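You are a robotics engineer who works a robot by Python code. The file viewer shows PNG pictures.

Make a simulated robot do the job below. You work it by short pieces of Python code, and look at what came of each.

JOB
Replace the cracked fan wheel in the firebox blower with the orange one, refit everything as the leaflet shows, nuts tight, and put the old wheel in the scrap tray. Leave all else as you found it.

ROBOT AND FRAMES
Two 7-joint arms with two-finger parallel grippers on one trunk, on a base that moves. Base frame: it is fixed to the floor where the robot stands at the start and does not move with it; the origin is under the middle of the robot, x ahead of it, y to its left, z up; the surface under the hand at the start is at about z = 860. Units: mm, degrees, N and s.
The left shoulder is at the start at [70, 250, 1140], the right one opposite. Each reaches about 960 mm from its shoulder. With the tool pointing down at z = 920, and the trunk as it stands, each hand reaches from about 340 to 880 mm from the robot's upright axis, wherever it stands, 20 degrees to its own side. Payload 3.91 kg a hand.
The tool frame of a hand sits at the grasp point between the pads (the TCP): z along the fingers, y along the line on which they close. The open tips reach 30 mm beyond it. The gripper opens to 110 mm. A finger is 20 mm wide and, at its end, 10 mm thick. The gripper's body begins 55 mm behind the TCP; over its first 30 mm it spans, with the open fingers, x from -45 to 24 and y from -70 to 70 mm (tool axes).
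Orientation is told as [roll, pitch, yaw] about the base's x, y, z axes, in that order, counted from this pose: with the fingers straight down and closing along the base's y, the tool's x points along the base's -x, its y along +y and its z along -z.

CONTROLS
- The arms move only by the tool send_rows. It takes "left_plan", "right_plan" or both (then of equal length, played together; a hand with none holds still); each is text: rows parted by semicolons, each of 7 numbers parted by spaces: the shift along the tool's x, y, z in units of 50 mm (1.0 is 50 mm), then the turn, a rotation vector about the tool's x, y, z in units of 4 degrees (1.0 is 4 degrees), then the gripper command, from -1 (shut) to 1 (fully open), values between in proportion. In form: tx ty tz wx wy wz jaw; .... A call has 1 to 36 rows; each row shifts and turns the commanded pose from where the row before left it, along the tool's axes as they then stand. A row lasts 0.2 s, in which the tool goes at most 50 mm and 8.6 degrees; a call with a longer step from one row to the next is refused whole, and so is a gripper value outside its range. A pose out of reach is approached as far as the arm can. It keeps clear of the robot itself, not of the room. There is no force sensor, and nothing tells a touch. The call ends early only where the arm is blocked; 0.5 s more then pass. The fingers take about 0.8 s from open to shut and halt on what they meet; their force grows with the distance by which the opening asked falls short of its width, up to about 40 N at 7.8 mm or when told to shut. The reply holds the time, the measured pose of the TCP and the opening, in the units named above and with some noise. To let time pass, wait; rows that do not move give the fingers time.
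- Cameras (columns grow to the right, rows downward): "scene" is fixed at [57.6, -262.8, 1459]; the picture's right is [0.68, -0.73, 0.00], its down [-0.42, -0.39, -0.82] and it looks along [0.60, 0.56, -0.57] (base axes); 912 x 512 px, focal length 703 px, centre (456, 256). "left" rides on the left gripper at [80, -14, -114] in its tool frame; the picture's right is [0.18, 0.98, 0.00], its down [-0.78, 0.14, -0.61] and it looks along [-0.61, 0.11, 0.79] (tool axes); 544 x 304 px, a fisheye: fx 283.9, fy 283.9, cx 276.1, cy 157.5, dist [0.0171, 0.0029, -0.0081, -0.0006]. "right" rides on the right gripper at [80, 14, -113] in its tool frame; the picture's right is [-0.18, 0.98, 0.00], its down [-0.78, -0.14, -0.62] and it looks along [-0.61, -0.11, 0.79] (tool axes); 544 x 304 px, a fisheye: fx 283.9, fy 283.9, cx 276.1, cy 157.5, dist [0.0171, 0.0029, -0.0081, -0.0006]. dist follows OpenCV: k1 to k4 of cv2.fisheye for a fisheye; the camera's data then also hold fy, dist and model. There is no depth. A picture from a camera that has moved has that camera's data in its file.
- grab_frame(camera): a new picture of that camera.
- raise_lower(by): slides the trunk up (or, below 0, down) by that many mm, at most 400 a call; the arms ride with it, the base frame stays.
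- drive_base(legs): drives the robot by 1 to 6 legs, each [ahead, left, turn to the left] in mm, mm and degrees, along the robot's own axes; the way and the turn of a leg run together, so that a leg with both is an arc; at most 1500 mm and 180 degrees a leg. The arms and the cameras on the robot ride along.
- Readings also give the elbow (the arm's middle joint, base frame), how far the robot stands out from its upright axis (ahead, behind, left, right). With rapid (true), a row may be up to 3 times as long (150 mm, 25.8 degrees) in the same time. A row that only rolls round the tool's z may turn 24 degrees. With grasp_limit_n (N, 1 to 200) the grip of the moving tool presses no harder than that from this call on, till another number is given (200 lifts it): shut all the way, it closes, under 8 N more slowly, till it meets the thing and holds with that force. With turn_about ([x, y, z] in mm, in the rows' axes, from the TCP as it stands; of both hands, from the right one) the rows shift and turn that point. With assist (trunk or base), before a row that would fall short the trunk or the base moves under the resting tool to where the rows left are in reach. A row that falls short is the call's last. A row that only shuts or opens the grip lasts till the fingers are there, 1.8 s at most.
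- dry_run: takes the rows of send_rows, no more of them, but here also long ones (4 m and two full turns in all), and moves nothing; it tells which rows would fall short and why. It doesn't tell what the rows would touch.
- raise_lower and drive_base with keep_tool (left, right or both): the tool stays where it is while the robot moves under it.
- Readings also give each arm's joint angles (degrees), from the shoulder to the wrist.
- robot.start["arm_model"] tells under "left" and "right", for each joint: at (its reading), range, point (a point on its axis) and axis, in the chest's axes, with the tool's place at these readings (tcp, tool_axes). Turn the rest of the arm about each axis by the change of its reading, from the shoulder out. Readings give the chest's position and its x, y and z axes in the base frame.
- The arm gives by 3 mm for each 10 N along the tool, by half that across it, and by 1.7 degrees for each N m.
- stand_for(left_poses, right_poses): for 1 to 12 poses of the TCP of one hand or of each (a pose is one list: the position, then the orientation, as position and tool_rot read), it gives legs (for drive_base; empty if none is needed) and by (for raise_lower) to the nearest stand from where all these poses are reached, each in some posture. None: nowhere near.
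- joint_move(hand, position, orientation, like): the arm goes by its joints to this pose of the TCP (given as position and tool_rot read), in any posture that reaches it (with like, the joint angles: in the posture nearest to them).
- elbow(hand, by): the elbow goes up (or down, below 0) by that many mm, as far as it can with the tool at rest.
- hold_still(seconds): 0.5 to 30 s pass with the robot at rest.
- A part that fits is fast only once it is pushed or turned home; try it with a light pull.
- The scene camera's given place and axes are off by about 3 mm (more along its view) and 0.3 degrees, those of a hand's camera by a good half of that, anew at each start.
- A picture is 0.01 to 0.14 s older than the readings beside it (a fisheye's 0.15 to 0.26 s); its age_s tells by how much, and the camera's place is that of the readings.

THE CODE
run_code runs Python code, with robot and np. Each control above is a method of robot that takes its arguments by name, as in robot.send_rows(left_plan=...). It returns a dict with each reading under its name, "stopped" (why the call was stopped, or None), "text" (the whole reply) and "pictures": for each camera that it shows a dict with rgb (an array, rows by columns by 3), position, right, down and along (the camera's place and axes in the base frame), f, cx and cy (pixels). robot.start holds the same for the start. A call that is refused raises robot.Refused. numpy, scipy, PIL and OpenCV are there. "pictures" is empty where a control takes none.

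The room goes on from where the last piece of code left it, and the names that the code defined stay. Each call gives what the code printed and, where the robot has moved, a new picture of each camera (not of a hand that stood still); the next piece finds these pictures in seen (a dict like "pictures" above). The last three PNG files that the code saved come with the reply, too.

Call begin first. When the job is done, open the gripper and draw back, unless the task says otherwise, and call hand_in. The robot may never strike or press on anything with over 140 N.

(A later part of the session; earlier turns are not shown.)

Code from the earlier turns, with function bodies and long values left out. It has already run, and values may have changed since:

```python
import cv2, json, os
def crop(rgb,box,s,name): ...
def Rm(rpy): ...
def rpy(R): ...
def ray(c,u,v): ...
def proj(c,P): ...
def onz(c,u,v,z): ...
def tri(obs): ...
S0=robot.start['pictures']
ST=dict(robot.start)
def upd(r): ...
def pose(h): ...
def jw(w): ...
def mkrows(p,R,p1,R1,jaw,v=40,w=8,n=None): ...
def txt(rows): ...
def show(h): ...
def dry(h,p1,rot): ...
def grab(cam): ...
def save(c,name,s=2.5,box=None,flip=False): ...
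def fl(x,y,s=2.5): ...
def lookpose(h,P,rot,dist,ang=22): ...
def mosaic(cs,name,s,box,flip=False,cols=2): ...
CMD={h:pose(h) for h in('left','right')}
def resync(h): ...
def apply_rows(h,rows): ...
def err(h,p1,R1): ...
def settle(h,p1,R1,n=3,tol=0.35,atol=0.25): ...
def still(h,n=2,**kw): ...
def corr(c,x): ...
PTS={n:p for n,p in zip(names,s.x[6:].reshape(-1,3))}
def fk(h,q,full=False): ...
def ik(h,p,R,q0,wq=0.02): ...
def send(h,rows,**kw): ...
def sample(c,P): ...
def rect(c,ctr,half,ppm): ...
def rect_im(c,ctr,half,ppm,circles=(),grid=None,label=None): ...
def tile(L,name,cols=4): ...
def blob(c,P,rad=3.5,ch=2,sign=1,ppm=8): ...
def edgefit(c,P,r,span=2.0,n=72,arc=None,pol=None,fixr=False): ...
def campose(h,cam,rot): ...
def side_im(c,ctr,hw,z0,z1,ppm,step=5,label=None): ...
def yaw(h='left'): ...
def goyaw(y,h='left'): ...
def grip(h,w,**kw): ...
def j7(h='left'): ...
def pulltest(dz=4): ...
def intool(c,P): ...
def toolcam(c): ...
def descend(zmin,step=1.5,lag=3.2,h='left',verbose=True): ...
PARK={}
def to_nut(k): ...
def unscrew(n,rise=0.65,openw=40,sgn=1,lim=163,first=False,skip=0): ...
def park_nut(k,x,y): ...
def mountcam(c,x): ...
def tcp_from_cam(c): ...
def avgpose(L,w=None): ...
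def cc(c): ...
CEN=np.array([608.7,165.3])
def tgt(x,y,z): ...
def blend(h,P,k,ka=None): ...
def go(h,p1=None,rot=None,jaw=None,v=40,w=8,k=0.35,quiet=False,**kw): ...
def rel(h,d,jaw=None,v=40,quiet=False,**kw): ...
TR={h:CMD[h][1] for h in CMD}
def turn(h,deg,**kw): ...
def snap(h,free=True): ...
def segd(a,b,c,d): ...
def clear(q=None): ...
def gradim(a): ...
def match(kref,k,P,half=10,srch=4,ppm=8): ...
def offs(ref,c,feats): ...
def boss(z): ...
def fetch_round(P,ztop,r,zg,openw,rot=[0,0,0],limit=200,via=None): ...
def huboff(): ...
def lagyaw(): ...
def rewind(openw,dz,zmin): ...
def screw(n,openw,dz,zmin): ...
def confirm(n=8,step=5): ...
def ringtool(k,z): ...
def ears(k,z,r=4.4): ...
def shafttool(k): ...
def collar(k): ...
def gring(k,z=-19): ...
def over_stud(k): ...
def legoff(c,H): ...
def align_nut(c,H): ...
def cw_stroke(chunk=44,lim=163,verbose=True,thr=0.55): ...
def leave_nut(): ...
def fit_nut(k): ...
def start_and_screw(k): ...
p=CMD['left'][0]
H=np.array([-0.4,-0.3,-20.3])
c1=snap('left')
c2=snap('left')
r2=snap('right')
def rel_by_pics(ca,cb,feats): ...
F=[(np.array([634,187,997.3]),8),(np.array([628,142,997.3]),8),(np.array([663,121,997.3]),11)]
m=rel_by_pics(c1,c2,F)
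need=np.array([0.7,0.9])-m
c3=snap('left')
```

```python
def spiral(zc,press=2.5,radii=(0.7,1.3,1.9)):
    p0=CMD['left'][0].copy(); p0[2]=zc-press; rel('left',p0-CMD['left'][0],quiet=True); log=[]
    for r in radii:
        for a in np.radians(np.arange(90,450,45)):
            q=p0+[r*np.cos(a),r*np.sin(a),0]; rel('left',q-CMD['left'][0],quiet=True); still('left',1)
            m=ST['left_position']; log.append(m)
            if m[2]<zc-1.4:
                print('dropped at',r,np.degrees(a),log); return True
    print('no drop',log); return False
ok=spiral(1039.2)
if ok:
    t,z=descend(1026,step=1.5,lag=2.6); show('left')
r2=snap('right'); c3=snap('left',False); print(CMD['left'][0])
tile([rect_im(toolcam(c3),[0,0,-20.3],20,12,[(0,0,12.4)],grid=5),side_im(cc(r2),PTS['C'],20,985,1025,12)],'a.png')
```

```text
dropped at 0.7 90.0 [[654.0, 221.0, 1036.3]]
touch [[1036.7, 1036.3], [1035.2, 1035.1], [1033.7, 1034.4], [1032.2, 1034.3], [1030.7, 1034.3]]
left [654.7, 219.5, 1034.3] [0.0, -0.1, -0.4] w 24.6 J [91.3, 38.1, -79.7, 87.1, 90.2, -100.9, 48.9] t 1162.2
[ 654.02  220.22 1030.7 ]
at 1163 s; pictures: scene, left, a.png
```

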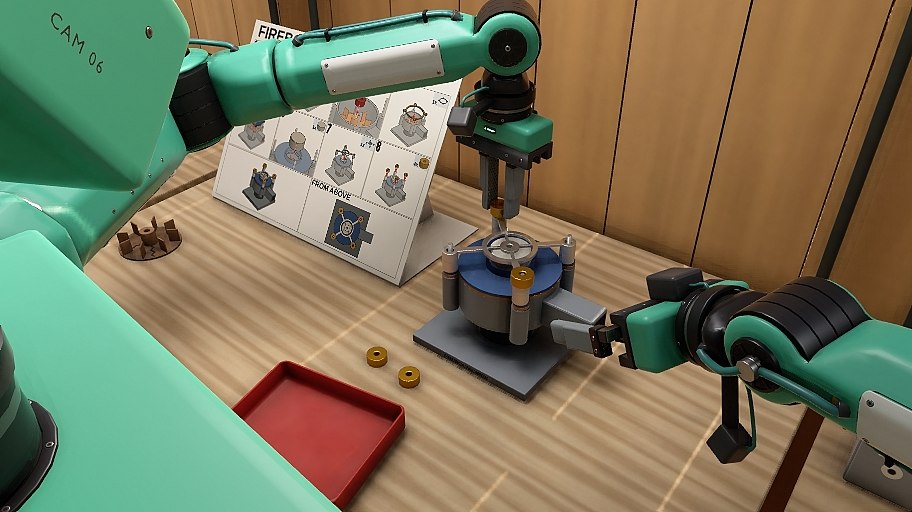

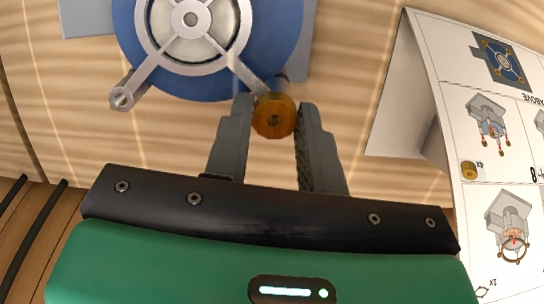

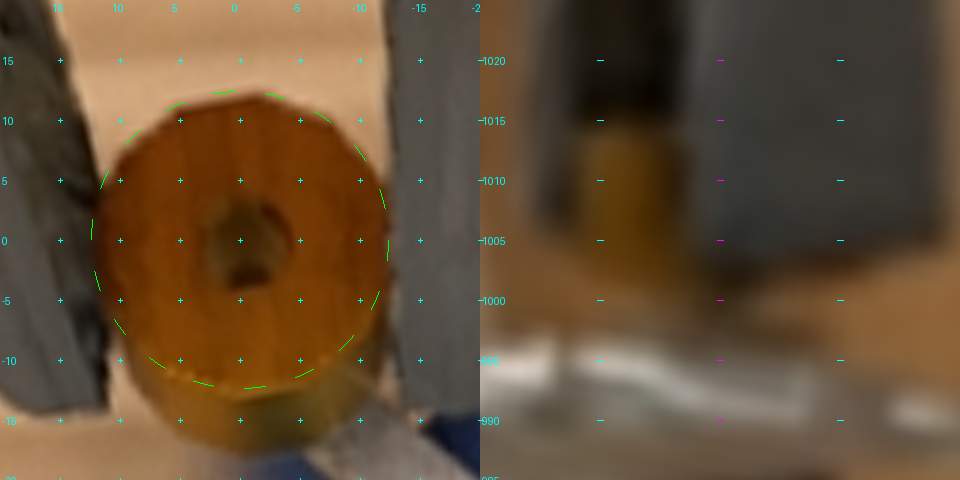

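```python
PTS['C'][:2]=[654.5,219.6]
res_=start_and_screw('C'); print(res_)
if res_=='tight': confirm()
c3=snap('left',False); r2=snap('right')
tile([rect_im(toolcam(c3),[0,0,-20.3],20,12,[(0,0,12.4)],grid=5),side_im(cc(r2),PTS['C'],20,985,1025,12)],'a.png')
```

```text
[ 654.02  220.22 1030.7 ] [ 654.7  219.5 1034.3]
[(-17, 0.1, 24.6), (-83, 0.3, 24.6), (-149, 0.3, 24.6), (-163, 0.4, 24.5)] [653.5, 219.2, 1033.3] 
pull 0.10000000000013642
[(119, -0.0, 24.8), (74, -0.3, 24.8), (31, -0.1, 24.8), (-13, -0.2, 24.8), (-57, -0.1, 24.8), (-101, -0.1, 24.8), (-145, -0.2, 24.8), (-163, -0.1, 24.8)] [654.0, 219.7, 1031.7] 
[(118, -0.3, 25.0), (75, -0.5, 25.0), (31, -0.5, 25.0), (-13, -0.6, 25.0), (-57, -0.5, 25.0), (-102, -0.7, 25.0), (-145, -0.2, 24.9), (-163, -0.3, 24.9)] [653.6, 220.2, 1031.0] 
[(119, -0.1, 24.6), (75, -0.3, 24.6), (31, -0.4, 24.6), (-13, -0.2, 24.6), (-57, -0.2, 24.6), (-101, -0.3, 24.6), (-145, 0.0, 24.6), (-163, -0.3, 24.6)] [654.6, 219.8, 1029.7] 
[(119, 0.0, 24.2), (75, -0.3, 24.1), (31, -0.3, 24.1), (-13, 0.0, 24.1), (-57, 0.0, 24.4), (-100, 0.1, 24.4), (-144, 0.6, 24.4), (-163, 0.6, 24.3)] [653.1, 219.2, 1031.4] TIGHT?
tight
OFF [ 0.37 -0.68 -0.6 ] [ 0.19 -0.1  -7.55]
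time: 1223.2
left_position: [654.0, 220.5, 1031.1]
left_tool_rot: [0.2, 0.1, 139.6]
left_gripper_width: 24.3
left_joint angles: [89.4, 38.1, -78.1, 87.4, 89.0, -101.4, -171.3]
left_elbow: [396.1, 479.3, 1151.0]
left hand out of reach, approached as far as the arm can: row 1 (row 1: joint 7 at its end (1 is at the shoulder); short by 0.0 mm and 5.0 degrees)
right_position: [545.7, -25.2, 1037.1]
right_tool_rot: [0.9, -58.9, 69.1]
right_gripper_width: 110.0
right_joint angles: [102.5, 45.1, -106.8, 119.7, -93.4, 20.0, -171.4]
right_elbow: [358.4, -521.3, 1207.8]
left joints allow a turn about the tool's z of: [0.0, -340.0]
trunk travel left (down, up): [-585.0, 355.0]
robot x, y, heading: [0.7, -2.7, -0.2]
stands out: [751.0, 290.0, 562.0, 597.0]
chest position: [5.4, 0.5, 1150.7]
chest axes: [[1.0, 0.0, -0.0045], [0.0, 1.0, -0.0001], [0.0045, 0.0001, 1.0]]
OFF [0. 0. 0.] [-0.21 -0.1  -4.8 ]
time: 1223.5
left_position: [654.0, 220.5, 1031.1]
left_tool_rot: [0.1, -0.1, 139.4]
left_gripper_width: 24.3
left_joint angles: [89.4, 38.1, -78.1, 87.4, 89.0, -101.4, -171.4]
left_elbow: [396.1, 479.3, 1151.0]
left hand out of reach, approached as far as the arm can: row 1 (row 1: joint 7 at its end (1 is at the shoulder); short by 0.0 mm and 5.0 degrees)
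right_position: [545.6, -25.2, 1037.2]
right_tool_rot: [0.9, -58.9, 69.1]
right_gripper_width: 110.0
right_joint angles: [102.5, 45.1, -106.8, 119.7, -93.4, 20.0, -171.4]
right_elbow: [358.4, -521.3, 1207.8]
left joints allow a turn about the tool's z of: [0.0, -340.0]
trunk travel left (down, up): [-585.0, 355.0]
robot x, y, heading: [0.7, -2.7, -0.2]
stands out: [751.0, 290.0, 561.0, 597.0]
chest position: [5.4, 0.5, 1150.7]
chest axes: [[1.0, 0.0, -0.0045], [0.0, 1.0, -0.0001], [0.0045, 0.0001, 1.0]]
OFF [0. 0. 0.] [ 0.06 -0.07 -5.  ]
time: 1223.8
left_position: [654.0, 220.5, 1031.1]
left_tool_rot: [0.2, -0.1, 139.4]
left_gripper_width: 24.3
left_joint angles: [89.4, 38.1, -78.1, 87.4, 89.0, -101.4, -171.5]
left_elbow: [396.1, 479.3, 1151.0]
left hand out of reach, approached as far as the arm can: row 1 (row 1: joint 7 at its end (1 is at the shoulder); short by 0.0 mm and 5.0 degrees)
right_position: [545.6, -25.2, 1037.2]
right_tool_rot: [0.9, -58.9, 69.1]
right_gripper_width: 110.0
right_joint angles: [102.5, 45.1, -106.8, 119.7, -93.4, 20.0, -171.4]
right_elbow: [358.4, -521.3, 1207.8]
left joints allow a turn about the tool's z of: [0.0, -340.0]
trunk travel left (down, up): [-585.0, 355.0]
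robot x, y, heading: [0.7, -2.7, -0.2]
stands out: [751.0, 290.0, 561.0, 597.0]
chest position: [5.4, 0.5, 1150.7]
chest axes: [[1.0, 0.0, -0.0045], [0.0, 1.0, -0.0001], [0.0045, 0.0001, 1.0]]
OFF [0. 0. 0.] [-0.09 -0.08 -4.9 ]
time: 1224.1
left_position: [654.0, 220.5, 1031.1]
left_tool_rot: [0.2, -0.2, 139.3]
left_gripper_width: 24.3
left_joint angles: [89.4, 38.1, -78.1, 87.4, 89.0, -101.4, -171.5]
left_elbow: [396.1, 479.3, 1151.0]
left hand out of reach, approached as far as the arm can: row 1 (row 1: joint 7 at its end (1 is at the shoulder); short by 0.0 mm and 5.0 degrees)
right_position: [545.7, -25.2, 1037.2]
right_tool_rot: [0.9, -58.9, 69.1]
right_gripper_width: 110.0
right_joint angles: [102.5, 45.1, -106.8, 119.7, -93.4, 20.0, -171.4]
right_elbow: [358.4, -521.3, 1207.8]
left joints allow a turn about the tool's z of: [0.0, -340.0]
trunk travel left (down, up): [-585.0, 355.0]
robot x, y, heading: [0.7, -2.7, -0.2]
stands out: [751.0, 290.0, 561.0, 597.0]
chest position: [5.4, 0.5, 1150.7]
chest axes: [[1.0, 0.0, -0.0045], [0.0, 1.0, -0.0001], [0.0045, 0.0001, 1.0]]
OFF [0. 0. 0.] [-0.02 -0.   -5.  ]
time: 1224.4
left_position: [654.0, 220.5, 1031.1]
left_tool_rot: [0.2, -0.2, 139.3]
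left_gripper_width: 24.3
left_joint angles: [89.4, 38.1, -78.1, 87.4, 89.0, -101.4, -171.5]
left_elbow: [396.1, 479.3, 1151.0]
left hand out of reach, approached as far as the arm can: row 1 (row 1: joint 7 at its end (1 is at the shoulder); short by 0.0 mm and 5.0 degrees)
right_position: [545.7, -25.2, 1037.3]
right_tool_rot: [0.9, -58.9, 69.1]
right_gripper_width: 110.0
right_joint angles: [102.5, 45.1, -106.8, 119.7, -93.4, 20.0, -171.4]
right_elbow: [358.4, -521.3, 1207.8]
left joints allow a turn about the tool's z of: [0.0, -340.0]
trunk travel left (down, up): [-585.0, 355.0]
robot x, y, heading: [0.7, -2.7, -0.2]
stands out: [751.0, 290.0, 561.0, 597.0]
chest position: [5.4, 0.5, 1150.7]
chest axes: [[1.0, 0.0, -0.0045], [0.0, 1.0, -0.0001], [0.0045, 0.0001, 1.0]]
OFF [0. 0. 0.] [-0.02 -0.   -5.  ]
time: 1224.7
left_position: [654.0, 220.5, 1031.1]
left_tool_rot: [0.2, -0.2, 139.3]
left_gripper_width: 24.3
left_joint angles: [89.4, 38.1, -78.1, 87.4, 89.0, -101.4, -171.6]
left_elbow: [396.1, 479.3, 1151.0]
left hand out of reach, approached as far as the arm can: row 1 (row 1: joint 7 at its end (1 is at the shoulder); short by 0.0 mm and 5.0 degrees)
right_position: [545.7, -25.2, 1037.2]
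right_tool_rot: [0.9, -58.9, 69.1]
right_gripper_width: 110.0
right_joint angles: [102.5, 45.1, -106.8, 119.7, -93.4, 20.0, -171.4]
right_elbow: [358.4, -521.3, 1207.8]
left joints allow a turn about the tool's z of: [0.0, -340.0]
trunk travel left (down, up): [-585.0, 355.0]
robot x, y, heading: [0.7, -2.7, -0.2]
stands out: [751.0, 290.0, 561.0, 597.0]
chest position: [5.4, 0.5, 1150.7]
chest axes: [[1.0, 0.0, -0.0045], [0.0, 1.0, -0.0001], [0.0045, 0.0001, 1.0]]
[(-168, 1.05, 24.3), (-171, 2.65, 24.3), (-171, -0.0, 24.3), (-171, -0.0, 24.3), (-172, -0.0, 24.3), (-172, -0.0, 24.3), (-172, -0.0, 24.3), (-172, -0.0, 24.3)]
at 1226 s; pictures: scene, left, a.png
```

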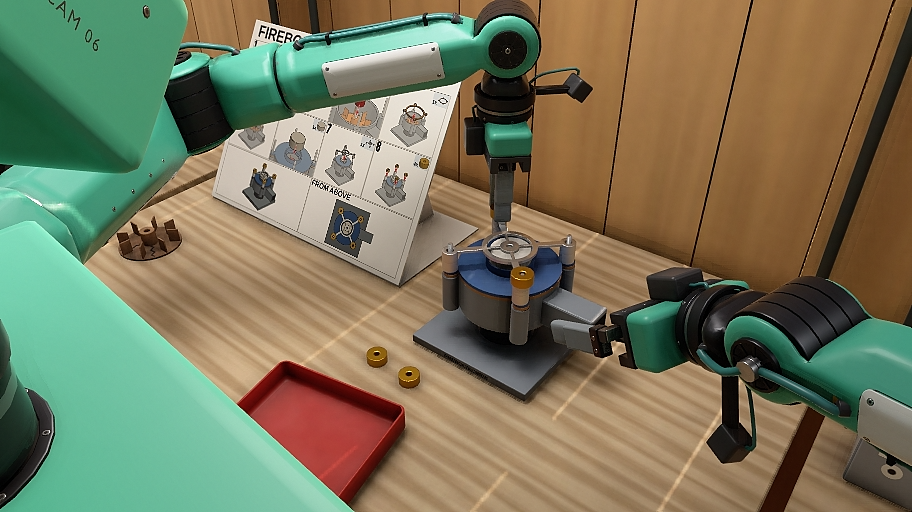

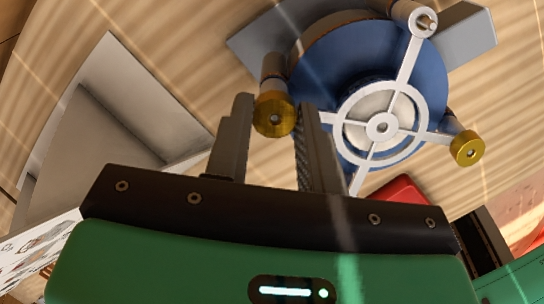

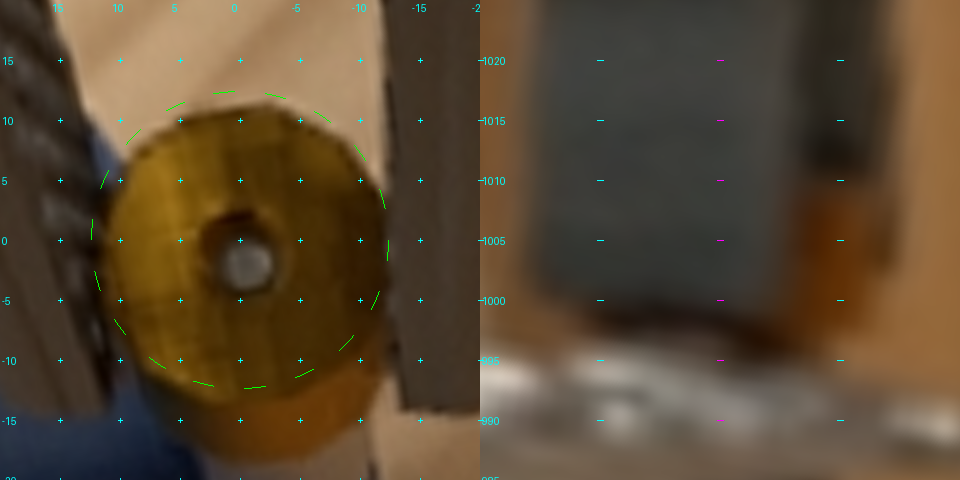

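```python
TR['left']=Rm([0,0,rpy(CMD['left'][1])[2]])
def confirm(n=8,step=5):
    if j7()<-120:
        grip('left',40); turn('left',110); show('left'); go('left',None,None,k=0.5); grip('left',0); still('left',1)
    log=[]
    for i in range(n):
        turn('left',-step); log.append((round(j7()),round(float(-lagyaw()),2),ST['left_gripper_width']))
    print(log)
confirm(12)
leave_nut(); rC=snap('right'); cC2=snap('left')
def fit_nut(k):
    c,H=fetch_round(PARK[k],871.7,12.4,892,44)
    if abs(ST['left_gripper_width']-24.5)>1.2 or np.hypot(*H[:2])>2: return 'bad grip'
    c1=over_stud(k); c2=align_nut(c1,H)
    rect_im(toolcam(c1),[0,0,1007.7-c1['tcp'][0][2]],14,18,[(*H[:2],2.3)],grid=2).save('b.png')
    t,z=descend(1026,step=1.5,lag=2.8); show('left')
    if t and z>1036.5:
        if not spiral(z): return 'not on the stud'
        t,z=descend(1026,step=1.5,lag=2.6); show('left')
    if not t or z>1036.5: return 'not on the stud'
    return 'on'
res_=fit_nut('B'); print(res_); r2=snap('right')
tile([side_im(cc(rC),PTS['C'],20,985,1025,12),side_im(cc(r2),PTS['B'],20,985,1025,12)],'a.png')
```

```text
left [654.2, 221.0, 1030.9] [-0.2, 0.0, -111.1] w 40.2 J [88.3, 37.8, -76.4, 87.2, 88.0, -102.4, -62.0] t 1228.5
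left [654.4, 221.7, 1030.2] [0.3, 0.0, -111.0] w 40.2 J [88.3, 38.1, -76.3, 87.7, 87.7, -102.0, -61.9] t 1228.9
[(-66, 0.3, 24.9), (-72, 0.0, 24.8), (-77, 0.0, 24.4), (-81, 0.3, 24.4), (-86, 0.4, 24.4), (-91, 0.6, 24.4), (-96, 0.51, 24.5), (-101, 0.3, 24.5), (-106, 0.21, 24.4), (-111, 0.31, 24.5), (-117, 0.0, 24.8), (-122, -0.09, 24.2)]
 seen (array([465.24, 196.4 , 871.7 ]), 12.4, 0.8194444444444444) [465.04 197.09 931.21]
 seen (array([466.86, 195.75, 871.7 ]), 12.4, 0.8055555555555556) [464.47 195.36 911.77]
 in tool (array([  1.99,  -0.49, -20.3 ]), 12.4, 0.9722222222222222) [464.52 196.96 891.6 ]
left [467.1, 197.1, 892.0] [0.1, 0.1, -0.2] w 24.5 J [82.2, 50.2, -89.9, 123.6, 82.3, -87.8, 73.3] t 1251.6
 held (array([ -0.97,  -0.28, -20.3 ]), 12.4, 0.9305555555555556)
 leg in tool (array([  2.5 ,   0.13, -76.38]), 9.2, 0.7083333333333334) move [-1.06  3.33] tcp [ 555.07  210.24 1073.68]
 second [-0.23  0.71] 0.8194444444444444 [ 554.73  212.2  1065.93]
touch [[1045.0, 1044.3], [1043.5, 1044.3], [1042.0, 1042.0], [1040.5, 1040.3], [1039.0, 1039.3], [1037.5, 1039.4], [1036.0, 1035.3], [1034.5, 1034.6], [1033.0, 1034.6], [1031.5, 1034.6]]
left [554.4, 212.2, 1034.6] [0.0, 0.2, 100.7] w 24.5 J [97.9, 46.4, -87.2, 107.4, 97.7, -96.2, 162.3] t 1268.8
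on
at 1269 s; pictures: scene, left, b.png, a.png
```

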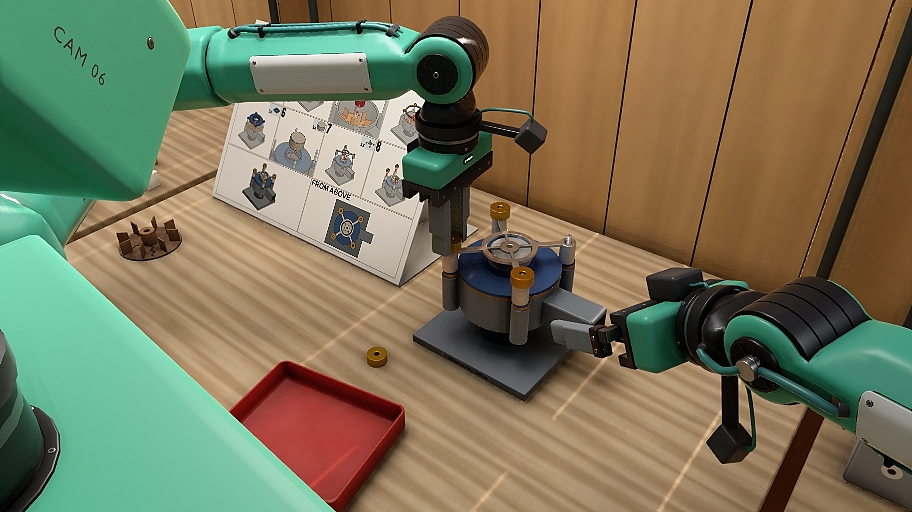

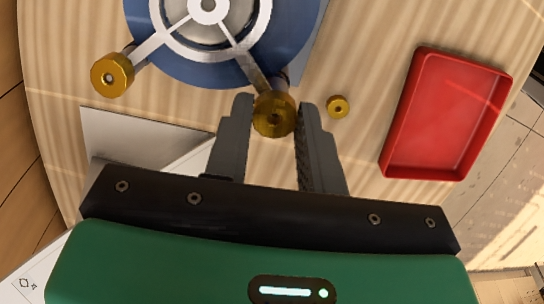

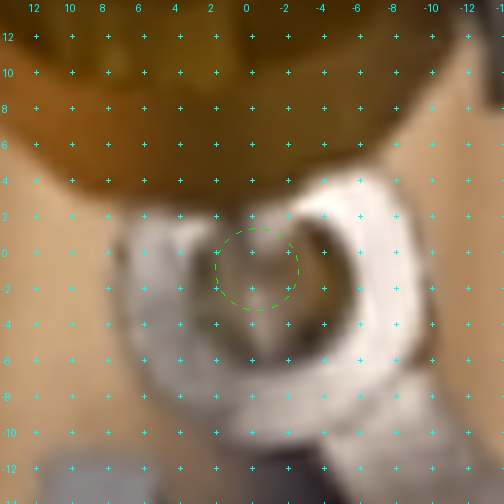

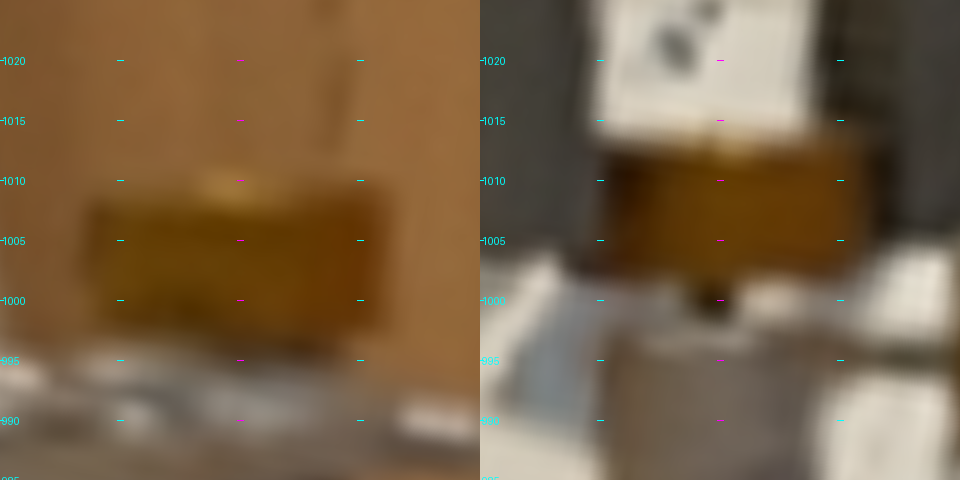

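```python
PTS['B'][:2]=[555.0,210.6]
res_=start_and_screw('B'); print(res_)
if res_=='tight':
    confirm(14); leave_nut(); rB=snap('right')
    res_=fit_nut('D'); print(res_); r2=snap('right')
    tile([side_im(cc(rB),PTS['B'],20,985,1025,12),side_im(cc(r2),PTS['D'],20,985,1025,12)],'a.png')
```

```text
[ 554.06  213.04 1031.5 ] [ 554.4  212.2 1034.6]
[(96, -0.0, 24.5), (31, 0.0, 24.4), (-35, -0.3, 24.4), (-101, 0.0, 24.4), (-163, -0.1, 24.4)] [553.5, 211.6, 1033.0] 
pull 0.09999999999990905
[(119, 0.1, 24.1), (75, 0.1, 24.1), (31, 0.2, 24.1), (-13, -0.1, 24.2), (-57, 0.0, 24.2), (-101, 0.4, 24.2), (-145, 0.1, 24.2), (-163, 0.1, 24.2)] [554.0, 211.6, 1031.6] 
[(119, -0.2, 24.2), (75, -0.3, 24.2), (31, -0.7, 24.2), (-13, -0.6, 24.2), (-57, -0.4, 24.2), (-101, -0.5, 24.2), (-145, -0.4, 24.2), (-163, -0.4, 24.2)] [554.7, 210.7, 1031.7] 
[(119, -0.3, 24.3), (75, -0.2, 24.4), (31, -0.3, 24.4), (-13, -0.4, 24.4), (-57, -0.3, 24.4), (-101, 0.2, 24.4), (-145, -0.2, 24.4), (-163, -0.2, 24.3)] [554.4, 212.4, 1030.4] 
[(119, 0.0, 24.5), (75, -0.2, 24.5), (31, -0.2, 24.5), (-12, 0.4, 24.5), (-56, 0.6, 24.5)] [554.3, 211.5, 1029.7] TIGHT?
tight
[(-61, 0.75, 24.5), (-66, 0.75, 24.5), (-71, 0.75, 24.5), (-76, 0.85, 24.5), (-81, 0.85, 24.6), (-86, 0.75, 24.7), (-92, 0.45, 24.4), (-97, 0.15, 24.3), (-101, 0.75, 24.2), (-106, 0.95, 24.2), (-111, 0.75, 24.2), (-116, 0.85, 24.2), (-122, 0.75, 24.2), (-126, 1.05, 24.3)]
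 seen (array([462.93, 250.52, 871.7 ]), 12.4, 0.9027777777777778) [462.77 249.41 931.98]
 seen (array([464.86, 250.29, 871.7 ]), 12.4, 0.8055555555555556) [462.78 250.8  911.82]
 in tool (array([  0.62,   0.03, -20.3 ]), 12.4, 0.9305555555555556) [463.19 250.67 891.77]
left [464.0, 250.0, 892.0] [0.0, -0.1, 0.1] w 24.5 J [66.6, 57.4, -79.3, 123.1, 74.3, -88.9, 64.7] t 1347.7
 held (array([ -0.97,  -0.27, -20.3 ]), 12.4, 0.9305555555555556)
 leg in tool (array([  2.21,  -1.14, -76.73]), 9.2, 0.9166666666666666) move [-0.11  3.3 ] tcp [ 662.53  119.32 1074.03]
 second [-0.7  -0.16] 0.8888888888888888 [ 662.74  121.86 1065.65]
touch [[1045.0, 1044.3], [1043.5, 1044.5], [1042.0, 1040.7], [1040.5, 1040.7], [1039.0, 1038.8], [1037.5, 1036.1], [1036.0, 1036.5], [1034.5, 1034.0], [1033.0, 1034.0], [1031.5, 1034.0]]
left [663.1, 121.1, 1034.0] [0.1, 0.2, 107.2] w 24.7 J [92.7, 27.1, -84.8, 82.6, 91.5, -96.4, 163.0] t 1366.6
on
at 1367 s; pictures: scene, left, b.png, a.png
```

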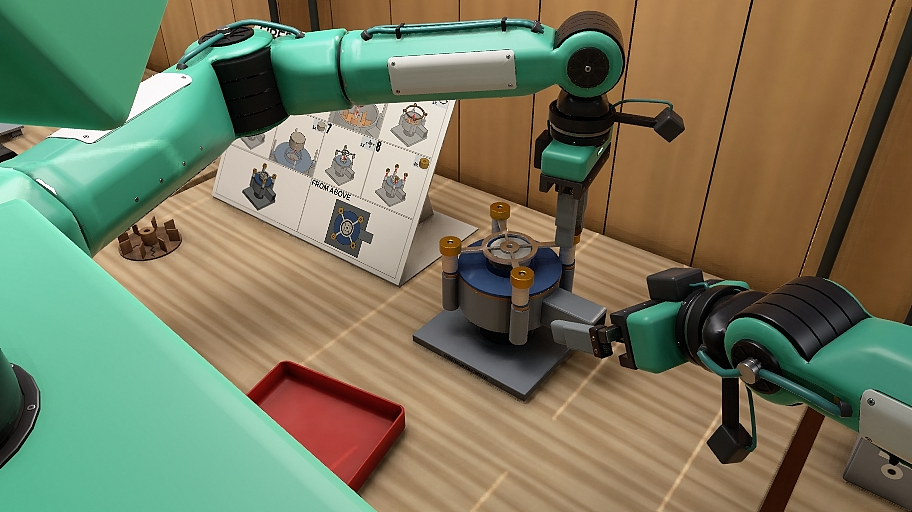

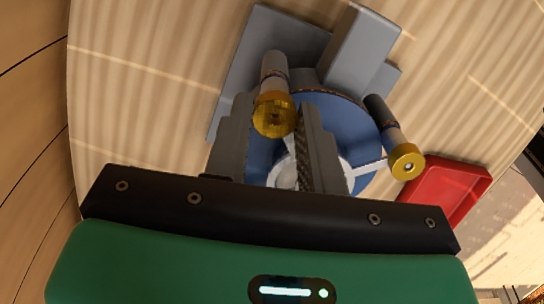

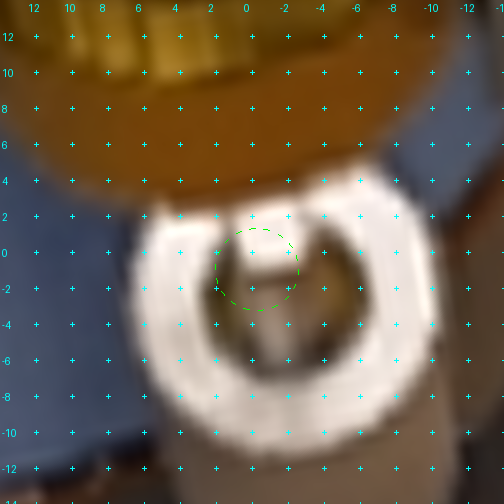

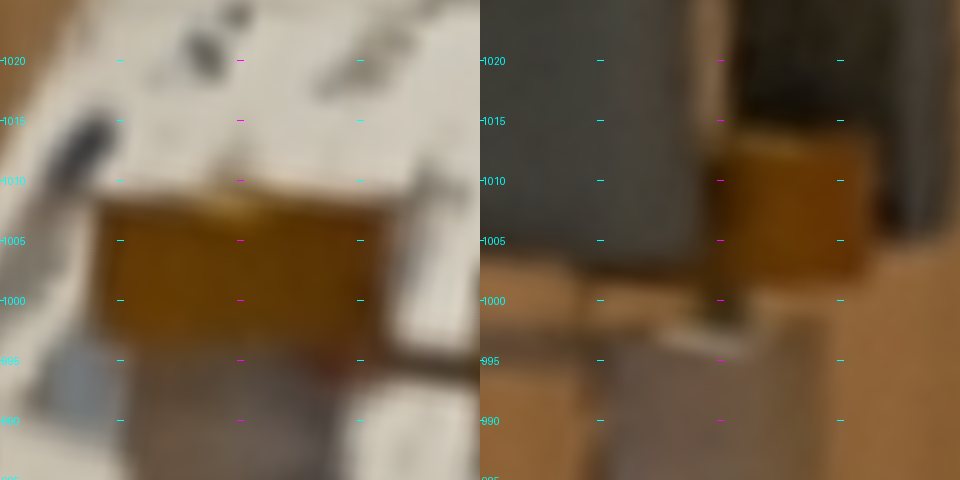

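```python
sn=snap('scene'); s0=S0['scene']
def shift(a,b,box):
    A=cv2.cvtColor(a['rgb'],cv2.COLOR_RGB2GRAY).astype(np.float32); B=cv2.cvtColor(b['rgb'],cv2.COLOR_RGB2GRAY).astype(np.float32)
    x0,y0,x1,y1=box; W=np.array([[1,0,x0],[0,1,y0]],np.float32)
    q,W=cv2.findTransformECC(A[y0:y1,x0:x1],B,W,cv2.MOTION_TRANSLATION,(3,100,1e-5),None,3); return np.round(W[:,2]-[x0,y0],2),round(q,3)
for n,b in dict(baseL=(405,322,435,355),baseF=(510,382,545,408),legB=(438,280,462,316),legA=(505,320,535,350),duct=(545,288,585,308),leaf=(380,255,420,292),tray=(385,395,415,430)).items(): print(n,shift(s0,sn,b))
mosaic([s0,sn],'a.png',3.5,(400,190,620,410))
```

```text
baseL (array([-0.66, -0.45]), 0.978)
baseF (array([-0.63, -0.21]), 0.996)
legB (array([-0.39,  0.03]), 0.987)
legA (array([-0.66, -0.14]), 0.995)
duct (array([-0.66,  0.04]), 0.986)
leaf (array([-0.05,  0.25]), 0.972)
tray (array([0.  , 0.02]), 1.0)
at 1368 s; pictures: scene, a.png
```

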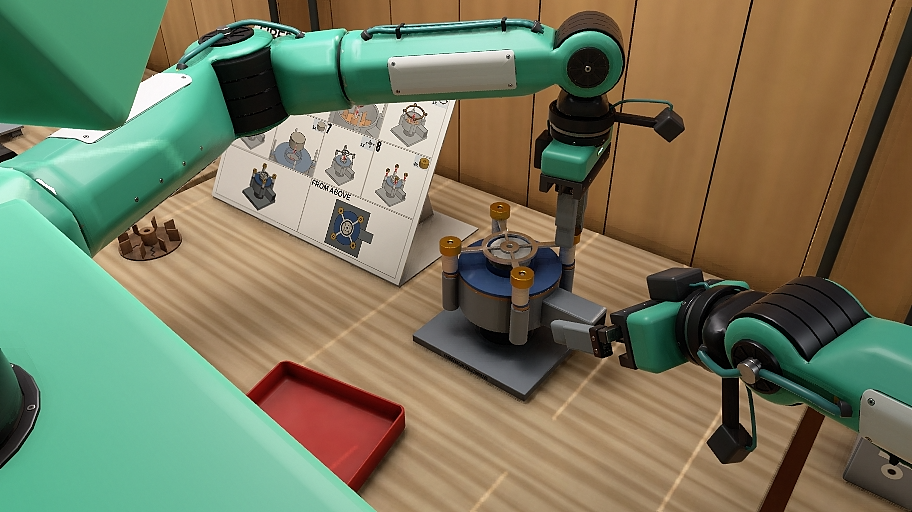

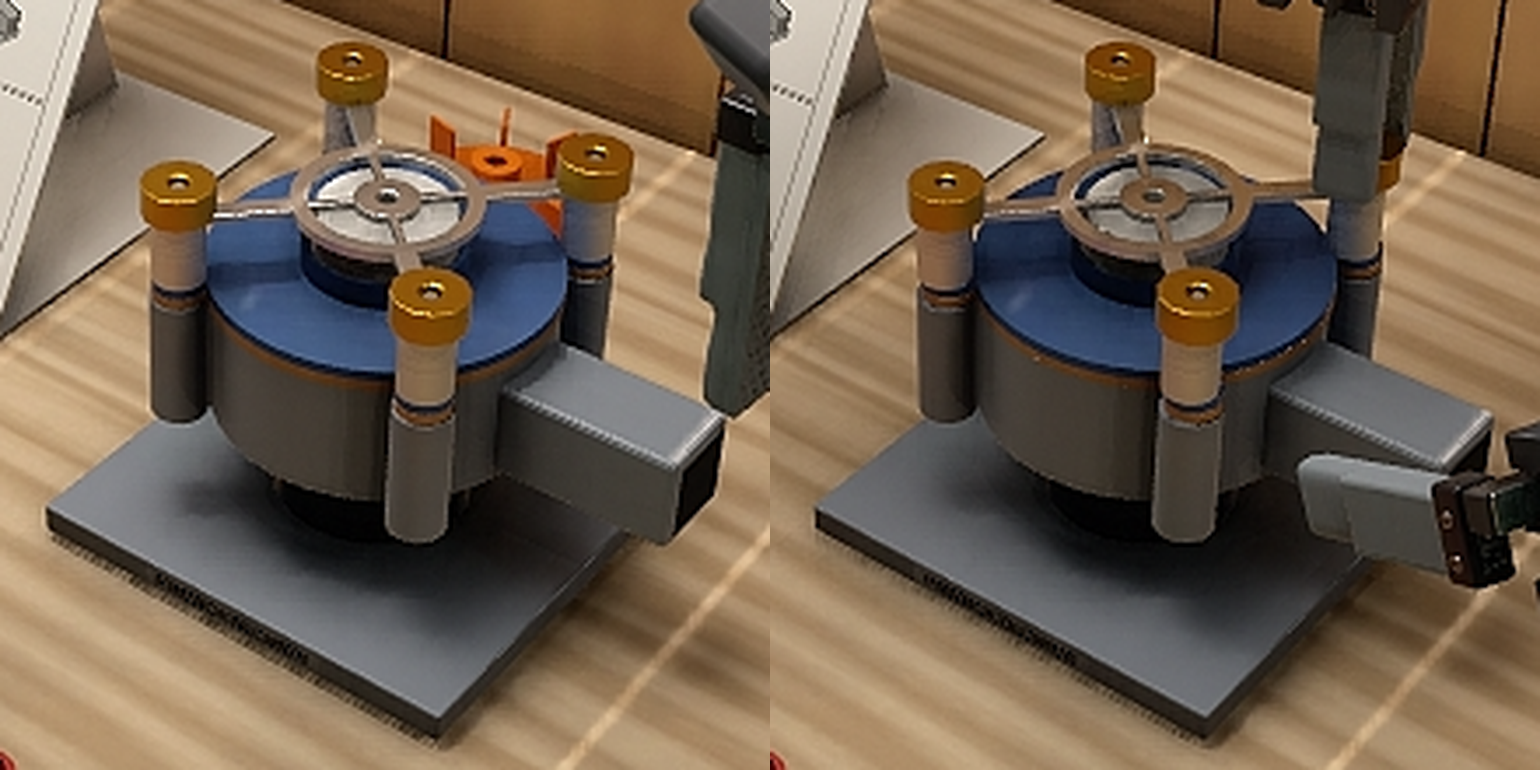

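```python
PTS['D'][:2]=[662.8,120.6]
p=CMD['left'][0]; m=np.array(ST['left_position']); print(p,m)
d=(0.5*m[:2]+0.5*PTS['D'][:2]-p[:2])*0.6
rel('left',[d[0],d[1],m[2]-1.8-p[2]],quiet=True)
cw_stroke(chunk=110,verbose=False)
dz=ST['left_position'][2]-CMD['left'][0][2]+3.5; pl=pulltest(dz); rel('left',[0,0,-dz],v=3,quiet=True); print('pull',pl)
assert pl<1.3
print(screw(3,40,0.8,1029.5))
rewind(40,0.8,1029.5)
def fine(n,step=8):
    log=[]
    for i in range(n):
        if j7()-step<-165: break
        turn('left',-step); log.append((round(j7()),round(float(-lagyaw()),1),ST['left_gripper_width']))
    print(log); return log
lg=fine(40)
```

```text
[ 662.23  121.85 1031.5 ] [ 663.1  121.1 1034. ]
pull 0.10000000000013642
[(119, -0.1, 24.6), (75, 0.1, 24.6), (31, 0.1, 24.7), (-13, 0.1, 24.7), (-57, -0.0, 24.7), (-101, 0.2, 24.7), (-145, -0.3, 24.7), (-163, -0.2, 24.7)] [663.1, 120.7, 1030.2] 
[(119, 0.1, 24.7), (75, -0.2, 24.7), (31, 0.0, 24.7), (-13, -0.5, 24.7), (-57, -0.1, 24.7), (-101, -0.2, 23.9), (-145, -0.2, 23.9), (-163, -0.1, 23.9)] [662.3, 119.8, 1029.1] 
[(119, 0.0, 24.0), (75, -0.4, 24.0), (31, -0.2, 24.0), (-12, 0.1, 24.0), (-56, -0.1, 24.0), (-101, -0.2, 24.0), (-145, -0.1, 24.0), (-163, -0.0, 24.0)] [662.8, 120.8, 1029.1] 
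False
[(155, -0.1, 24.2), (147, -0.0, 24.2), (139, 0.2, 24.2), (131, 0.2, 24.2), (123, 0.1, 24.2), (115, 0.1, 24.2), (107, 0.1, 24.2), (99, 0.2, 24.2), (91, 0.1, 24.2), (83, -0.0, 24.2), (75, -0.0, 24.2), (67, 0.3, 24.2), (59, 0.2, 24.2), (51, 0.1, 24.1), (43, 0.1, 24.1), (35, 0.2, 24.1), (27, 0.2, 24.1), (19, 0.4, 24.1), (11, 0.5, 24.1), (3, 0.4, 24.1), (-5, 0.4, 24.1), (-13, 0.3, 24.1), (-21, 0.4, 24.1), (-28, 0.6, 24.1), (-36, 0.6, 24.1), (-45, 0.6, 24.2), (-52, 0.8, 24.2), (-61, 0.6, 24.2), (-68, 0.8, 24.2), (-76, 0.7, 24.2), (-85, 0.4, 24.6), (-93, 0.7, 24.7), (-101, 0.3, 24.3), (-108, 0.7, 24.2), (-116, 1.1, 24.2), (-124, 0.8, 24.3), (-132, 0.9, 24.7), (-140, 0.5, 24.7), (-149, 0.2, 24.6), (-157, 0.4, 24.2)]
at 1438 s; pictures: scene, left
```

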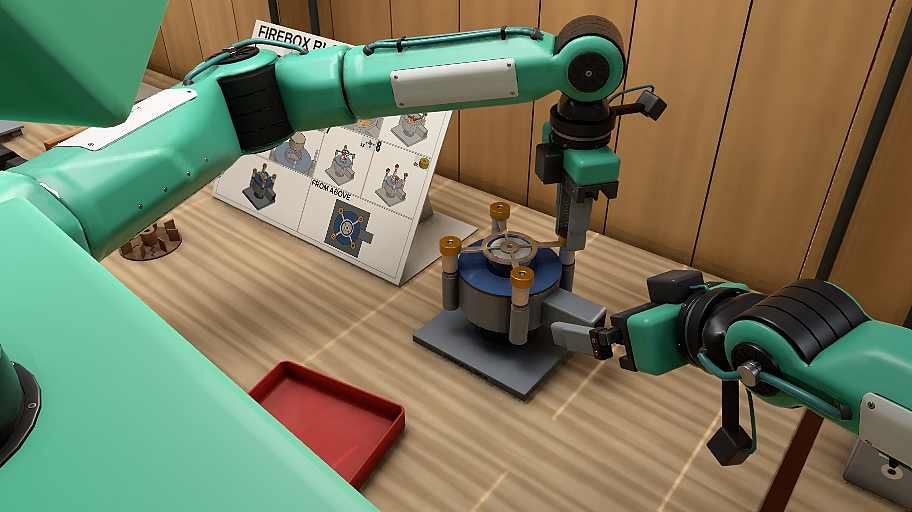

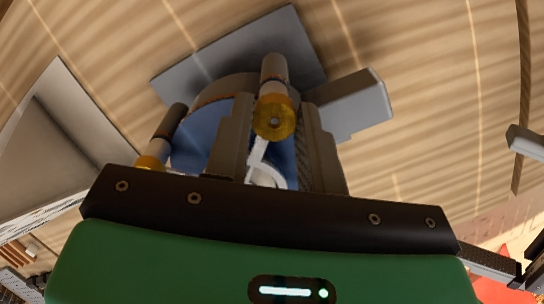

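```python
def retighten(k,first=False):
    P=PTS[k]
    if not first:
        go('left',[P[0],P[1],1070],[0,0,0],jaw=jw(44),quiet=True); go('left',[P[0],P[1],1050],v=12,quiet=True); c=snap('left')
        E=edgefit(cc(c),[P[0],P[1],1009.3],12.4,2.2,arc=(-100,100),fixr=True); print(k,E)
        Q=(E[0][:2]+P[:2])/2 if E[2]>0.6 else P[:2]
        go('left',[Q[0],Q[1],1040],v=8,quiet=True); go('left',[Q[0],Q[1],1029.3],v=4,k=0)
    else:
        grip('left',40); goyaw(0)
    b=-lagyaw(); grip('left',0); still('left',1); print('baseline lag %.2f'%b); fine(20,6)
    leave_nut()
retighten('D',True)
for k in 'BCA': retighten(k)
```

```text
baseline lag 0.50
[(50, 0.9, 24.3), (44, 1.1, 24.6), (38, 0.9, 24.9), (32, 0.5, 24.9), (26, 0.3, 24.2), (20, 0.7, 24.1), (14, 0.7, 24.4), (8, 0.6, 24.9), (2, 0.9, 24.9), (-4, 0.4, 24.7), (-10, 0.4, 24.2), (-15, 1.2, 24.3), (-22, 0.8, 24.7), (-28, 0.3, 24.7), (-34, 0.5, 24.7), (-40, 0.5, 24.6), (-46, 0.9, 24.7), (-52, 0.9, 24.6), (-58, 0.4, 24.8), (-64, 0.6, 24.6)]
B (array([ 554.71,  211.12, 1009.3 ]), 12.4, 0.875)
left [554.6, 210.9, 1029.2] [0.0, -0.1, -0.2] w 43.6 J [86.7, 45.6, -76.6, 108.1, 91.0, -101.1, 62.3] t 1462.2
baseline lag -0.20
[(57, 1.1, 24.2), (52, 1.3, 24.5), (46, 1.2, 24.7), (39, 0.7, 24.7), (33, 0.6, 24.4), (27, 1.0, 24.4), (21, 1.1, 24.5), (15, 0.9, 24.7), (9, 0.5, 24.7), (3, 0.3, 24.6), (-3, 0.6, 24.1), (-9, 1.0, 24.2), (-15, 0.9, 24.7), (-21, 0.8, 24.9), (-28, 0.5, 24.6), (-33, 0.9, 24.4), (-39, 0.8, 24.4), (-45, 1.0, 24.8), (-51, 1.0, 25.0), (-57, 0.3, 24.7)]
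C (array([ 653.29,  219.47, 1009.3 ]), 12.4, 1.0)
left [653.2, 218.9, 1028.9] [-0.1, 0.1, 0.3] w 43.6 J [90.4, 38.4, -80.4, 87.6, 89.8, -99.7, 49.5] t 1482.7
baseline lag 0.30
[(44, 1.0, 24.2), (38, 0.9, 24.2), (32, 0.8, 24.3), (26, 0.9, 24.4), (20, 0.3, 24.8), (13, 0.2, 24.6), (7, 0.2, 24.4), (2, 0.9, 24.3), (-4, 0.7, 24.6), (-10, 0.5, 24.7), (-17, 0.2, 24.8), (-23, 0.3, 24.4), (-28, 0.9, 24.3), (-34, 0.8, 24.8), (-40, 0.5, 24.8), (-46, 0.5, 24.6), (-53, 0.1, 24.3), (-58, 0.8, 24.2), (-64, 0.9, 24.7), (-70, 0.8, 24.8)]
A (array([ 562.75,  110.83, 1009.3 ]), 12.4, 0.9444444444444444)
left [564.3, 111.1, 1029.6] [-0.1, -0.1, 0.0] w 43.7 J [91.2, 32.6, -80.3, 102.7, 93.1, -99.6, 70.5] t 1502.6
baseline lag -0.00
[(65, 0.5, 24.6), (59, 0.3, 24.5), (53, 0.7, 24.3), (48, 0.9, 24.4), (41, 0.6, 24.8), (35, 0.3, 24.8), (29, 0.4, 24.5), (23, 0.2, 24.1), (17, 0.7, 24.2), (11, 0.8, 24.9), (5, 0.4, 24.8), (-1, 0.4, 24.8), (-7, 0.2, 24.3), (-13, 0.9, 24.3), (-19, 0.6, 24.6), (-25, 0.3, 24.9), (-31, 0.4, 24.7), (-37, 0.3, 24.5), (-43, 0.7, 24.4), (-49, 0.8, 24.6)]
at 1519 s; pictures: scene, left
```

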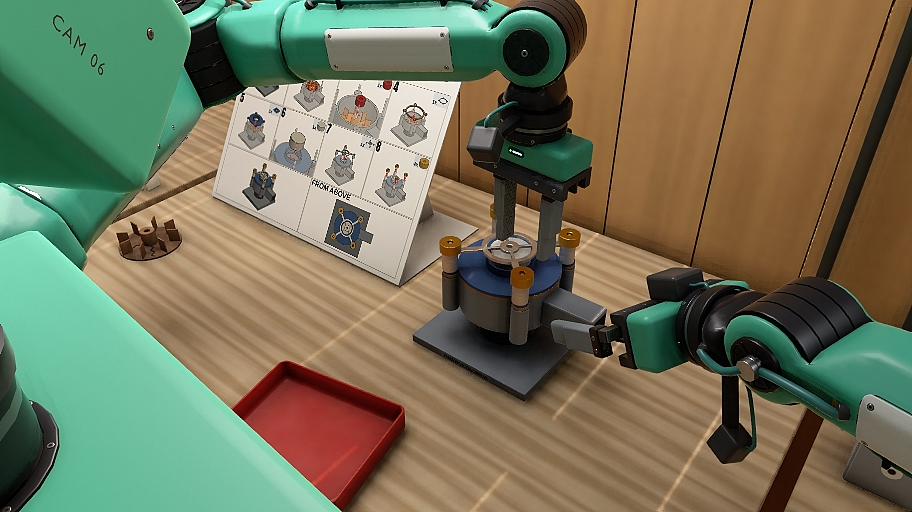

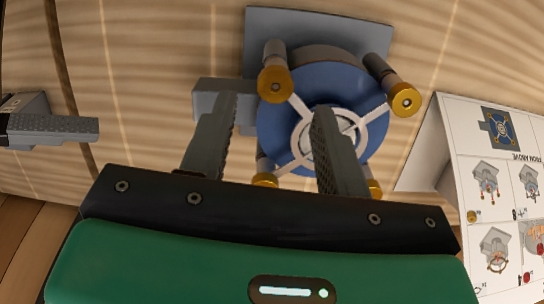

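```python
go('left',[590,175,1085],[0,0,0],jaw=jw(100)); cF=snap('left'); rF=snap('right')
go('left',[440,210,1085],[0,0,90]); cT=snap('left')
go('left',[400,200,1085],[0,0,90]); cT2=snap('left')
tile([rect_im(cc(cT2),[325,210,885],130,3.2,grid=20),rect_im(cc(cT2),[325,210,862],130,3.2,grid=20)],'a.png')
tile([rect_im(cc(cF),[*CEN,1008],80,5,grid=10),side_im(cc(rF),[*CEN,0],90,930,1030,5)],'b.png')
```

```text
left [589.7, 175.6, 1085.4] [-0.1, 0.2, -0.1] w 99.8 J [101.9, 38.5, -86.7, 97.8, 100.7, -99.2, 60.4] t 1520.2
left [438.8, 209.8, 1087.4] [-0.3, 0.1, 90.2] w 99.8 J [111.0, 52.7, -90.0, 125.1, 109.7, -96.1, 163.6] t 1524.1
left [400.3, 200.2, 1085.0] [-0.3, 0.0, 90.1] w 99.8 J [111.8, 53.0, -88.7, 131.1, 111.8, -95.2, 169.2] t 1525.4
at 1526 s; pictures: scene, left, a.png, b.png
```

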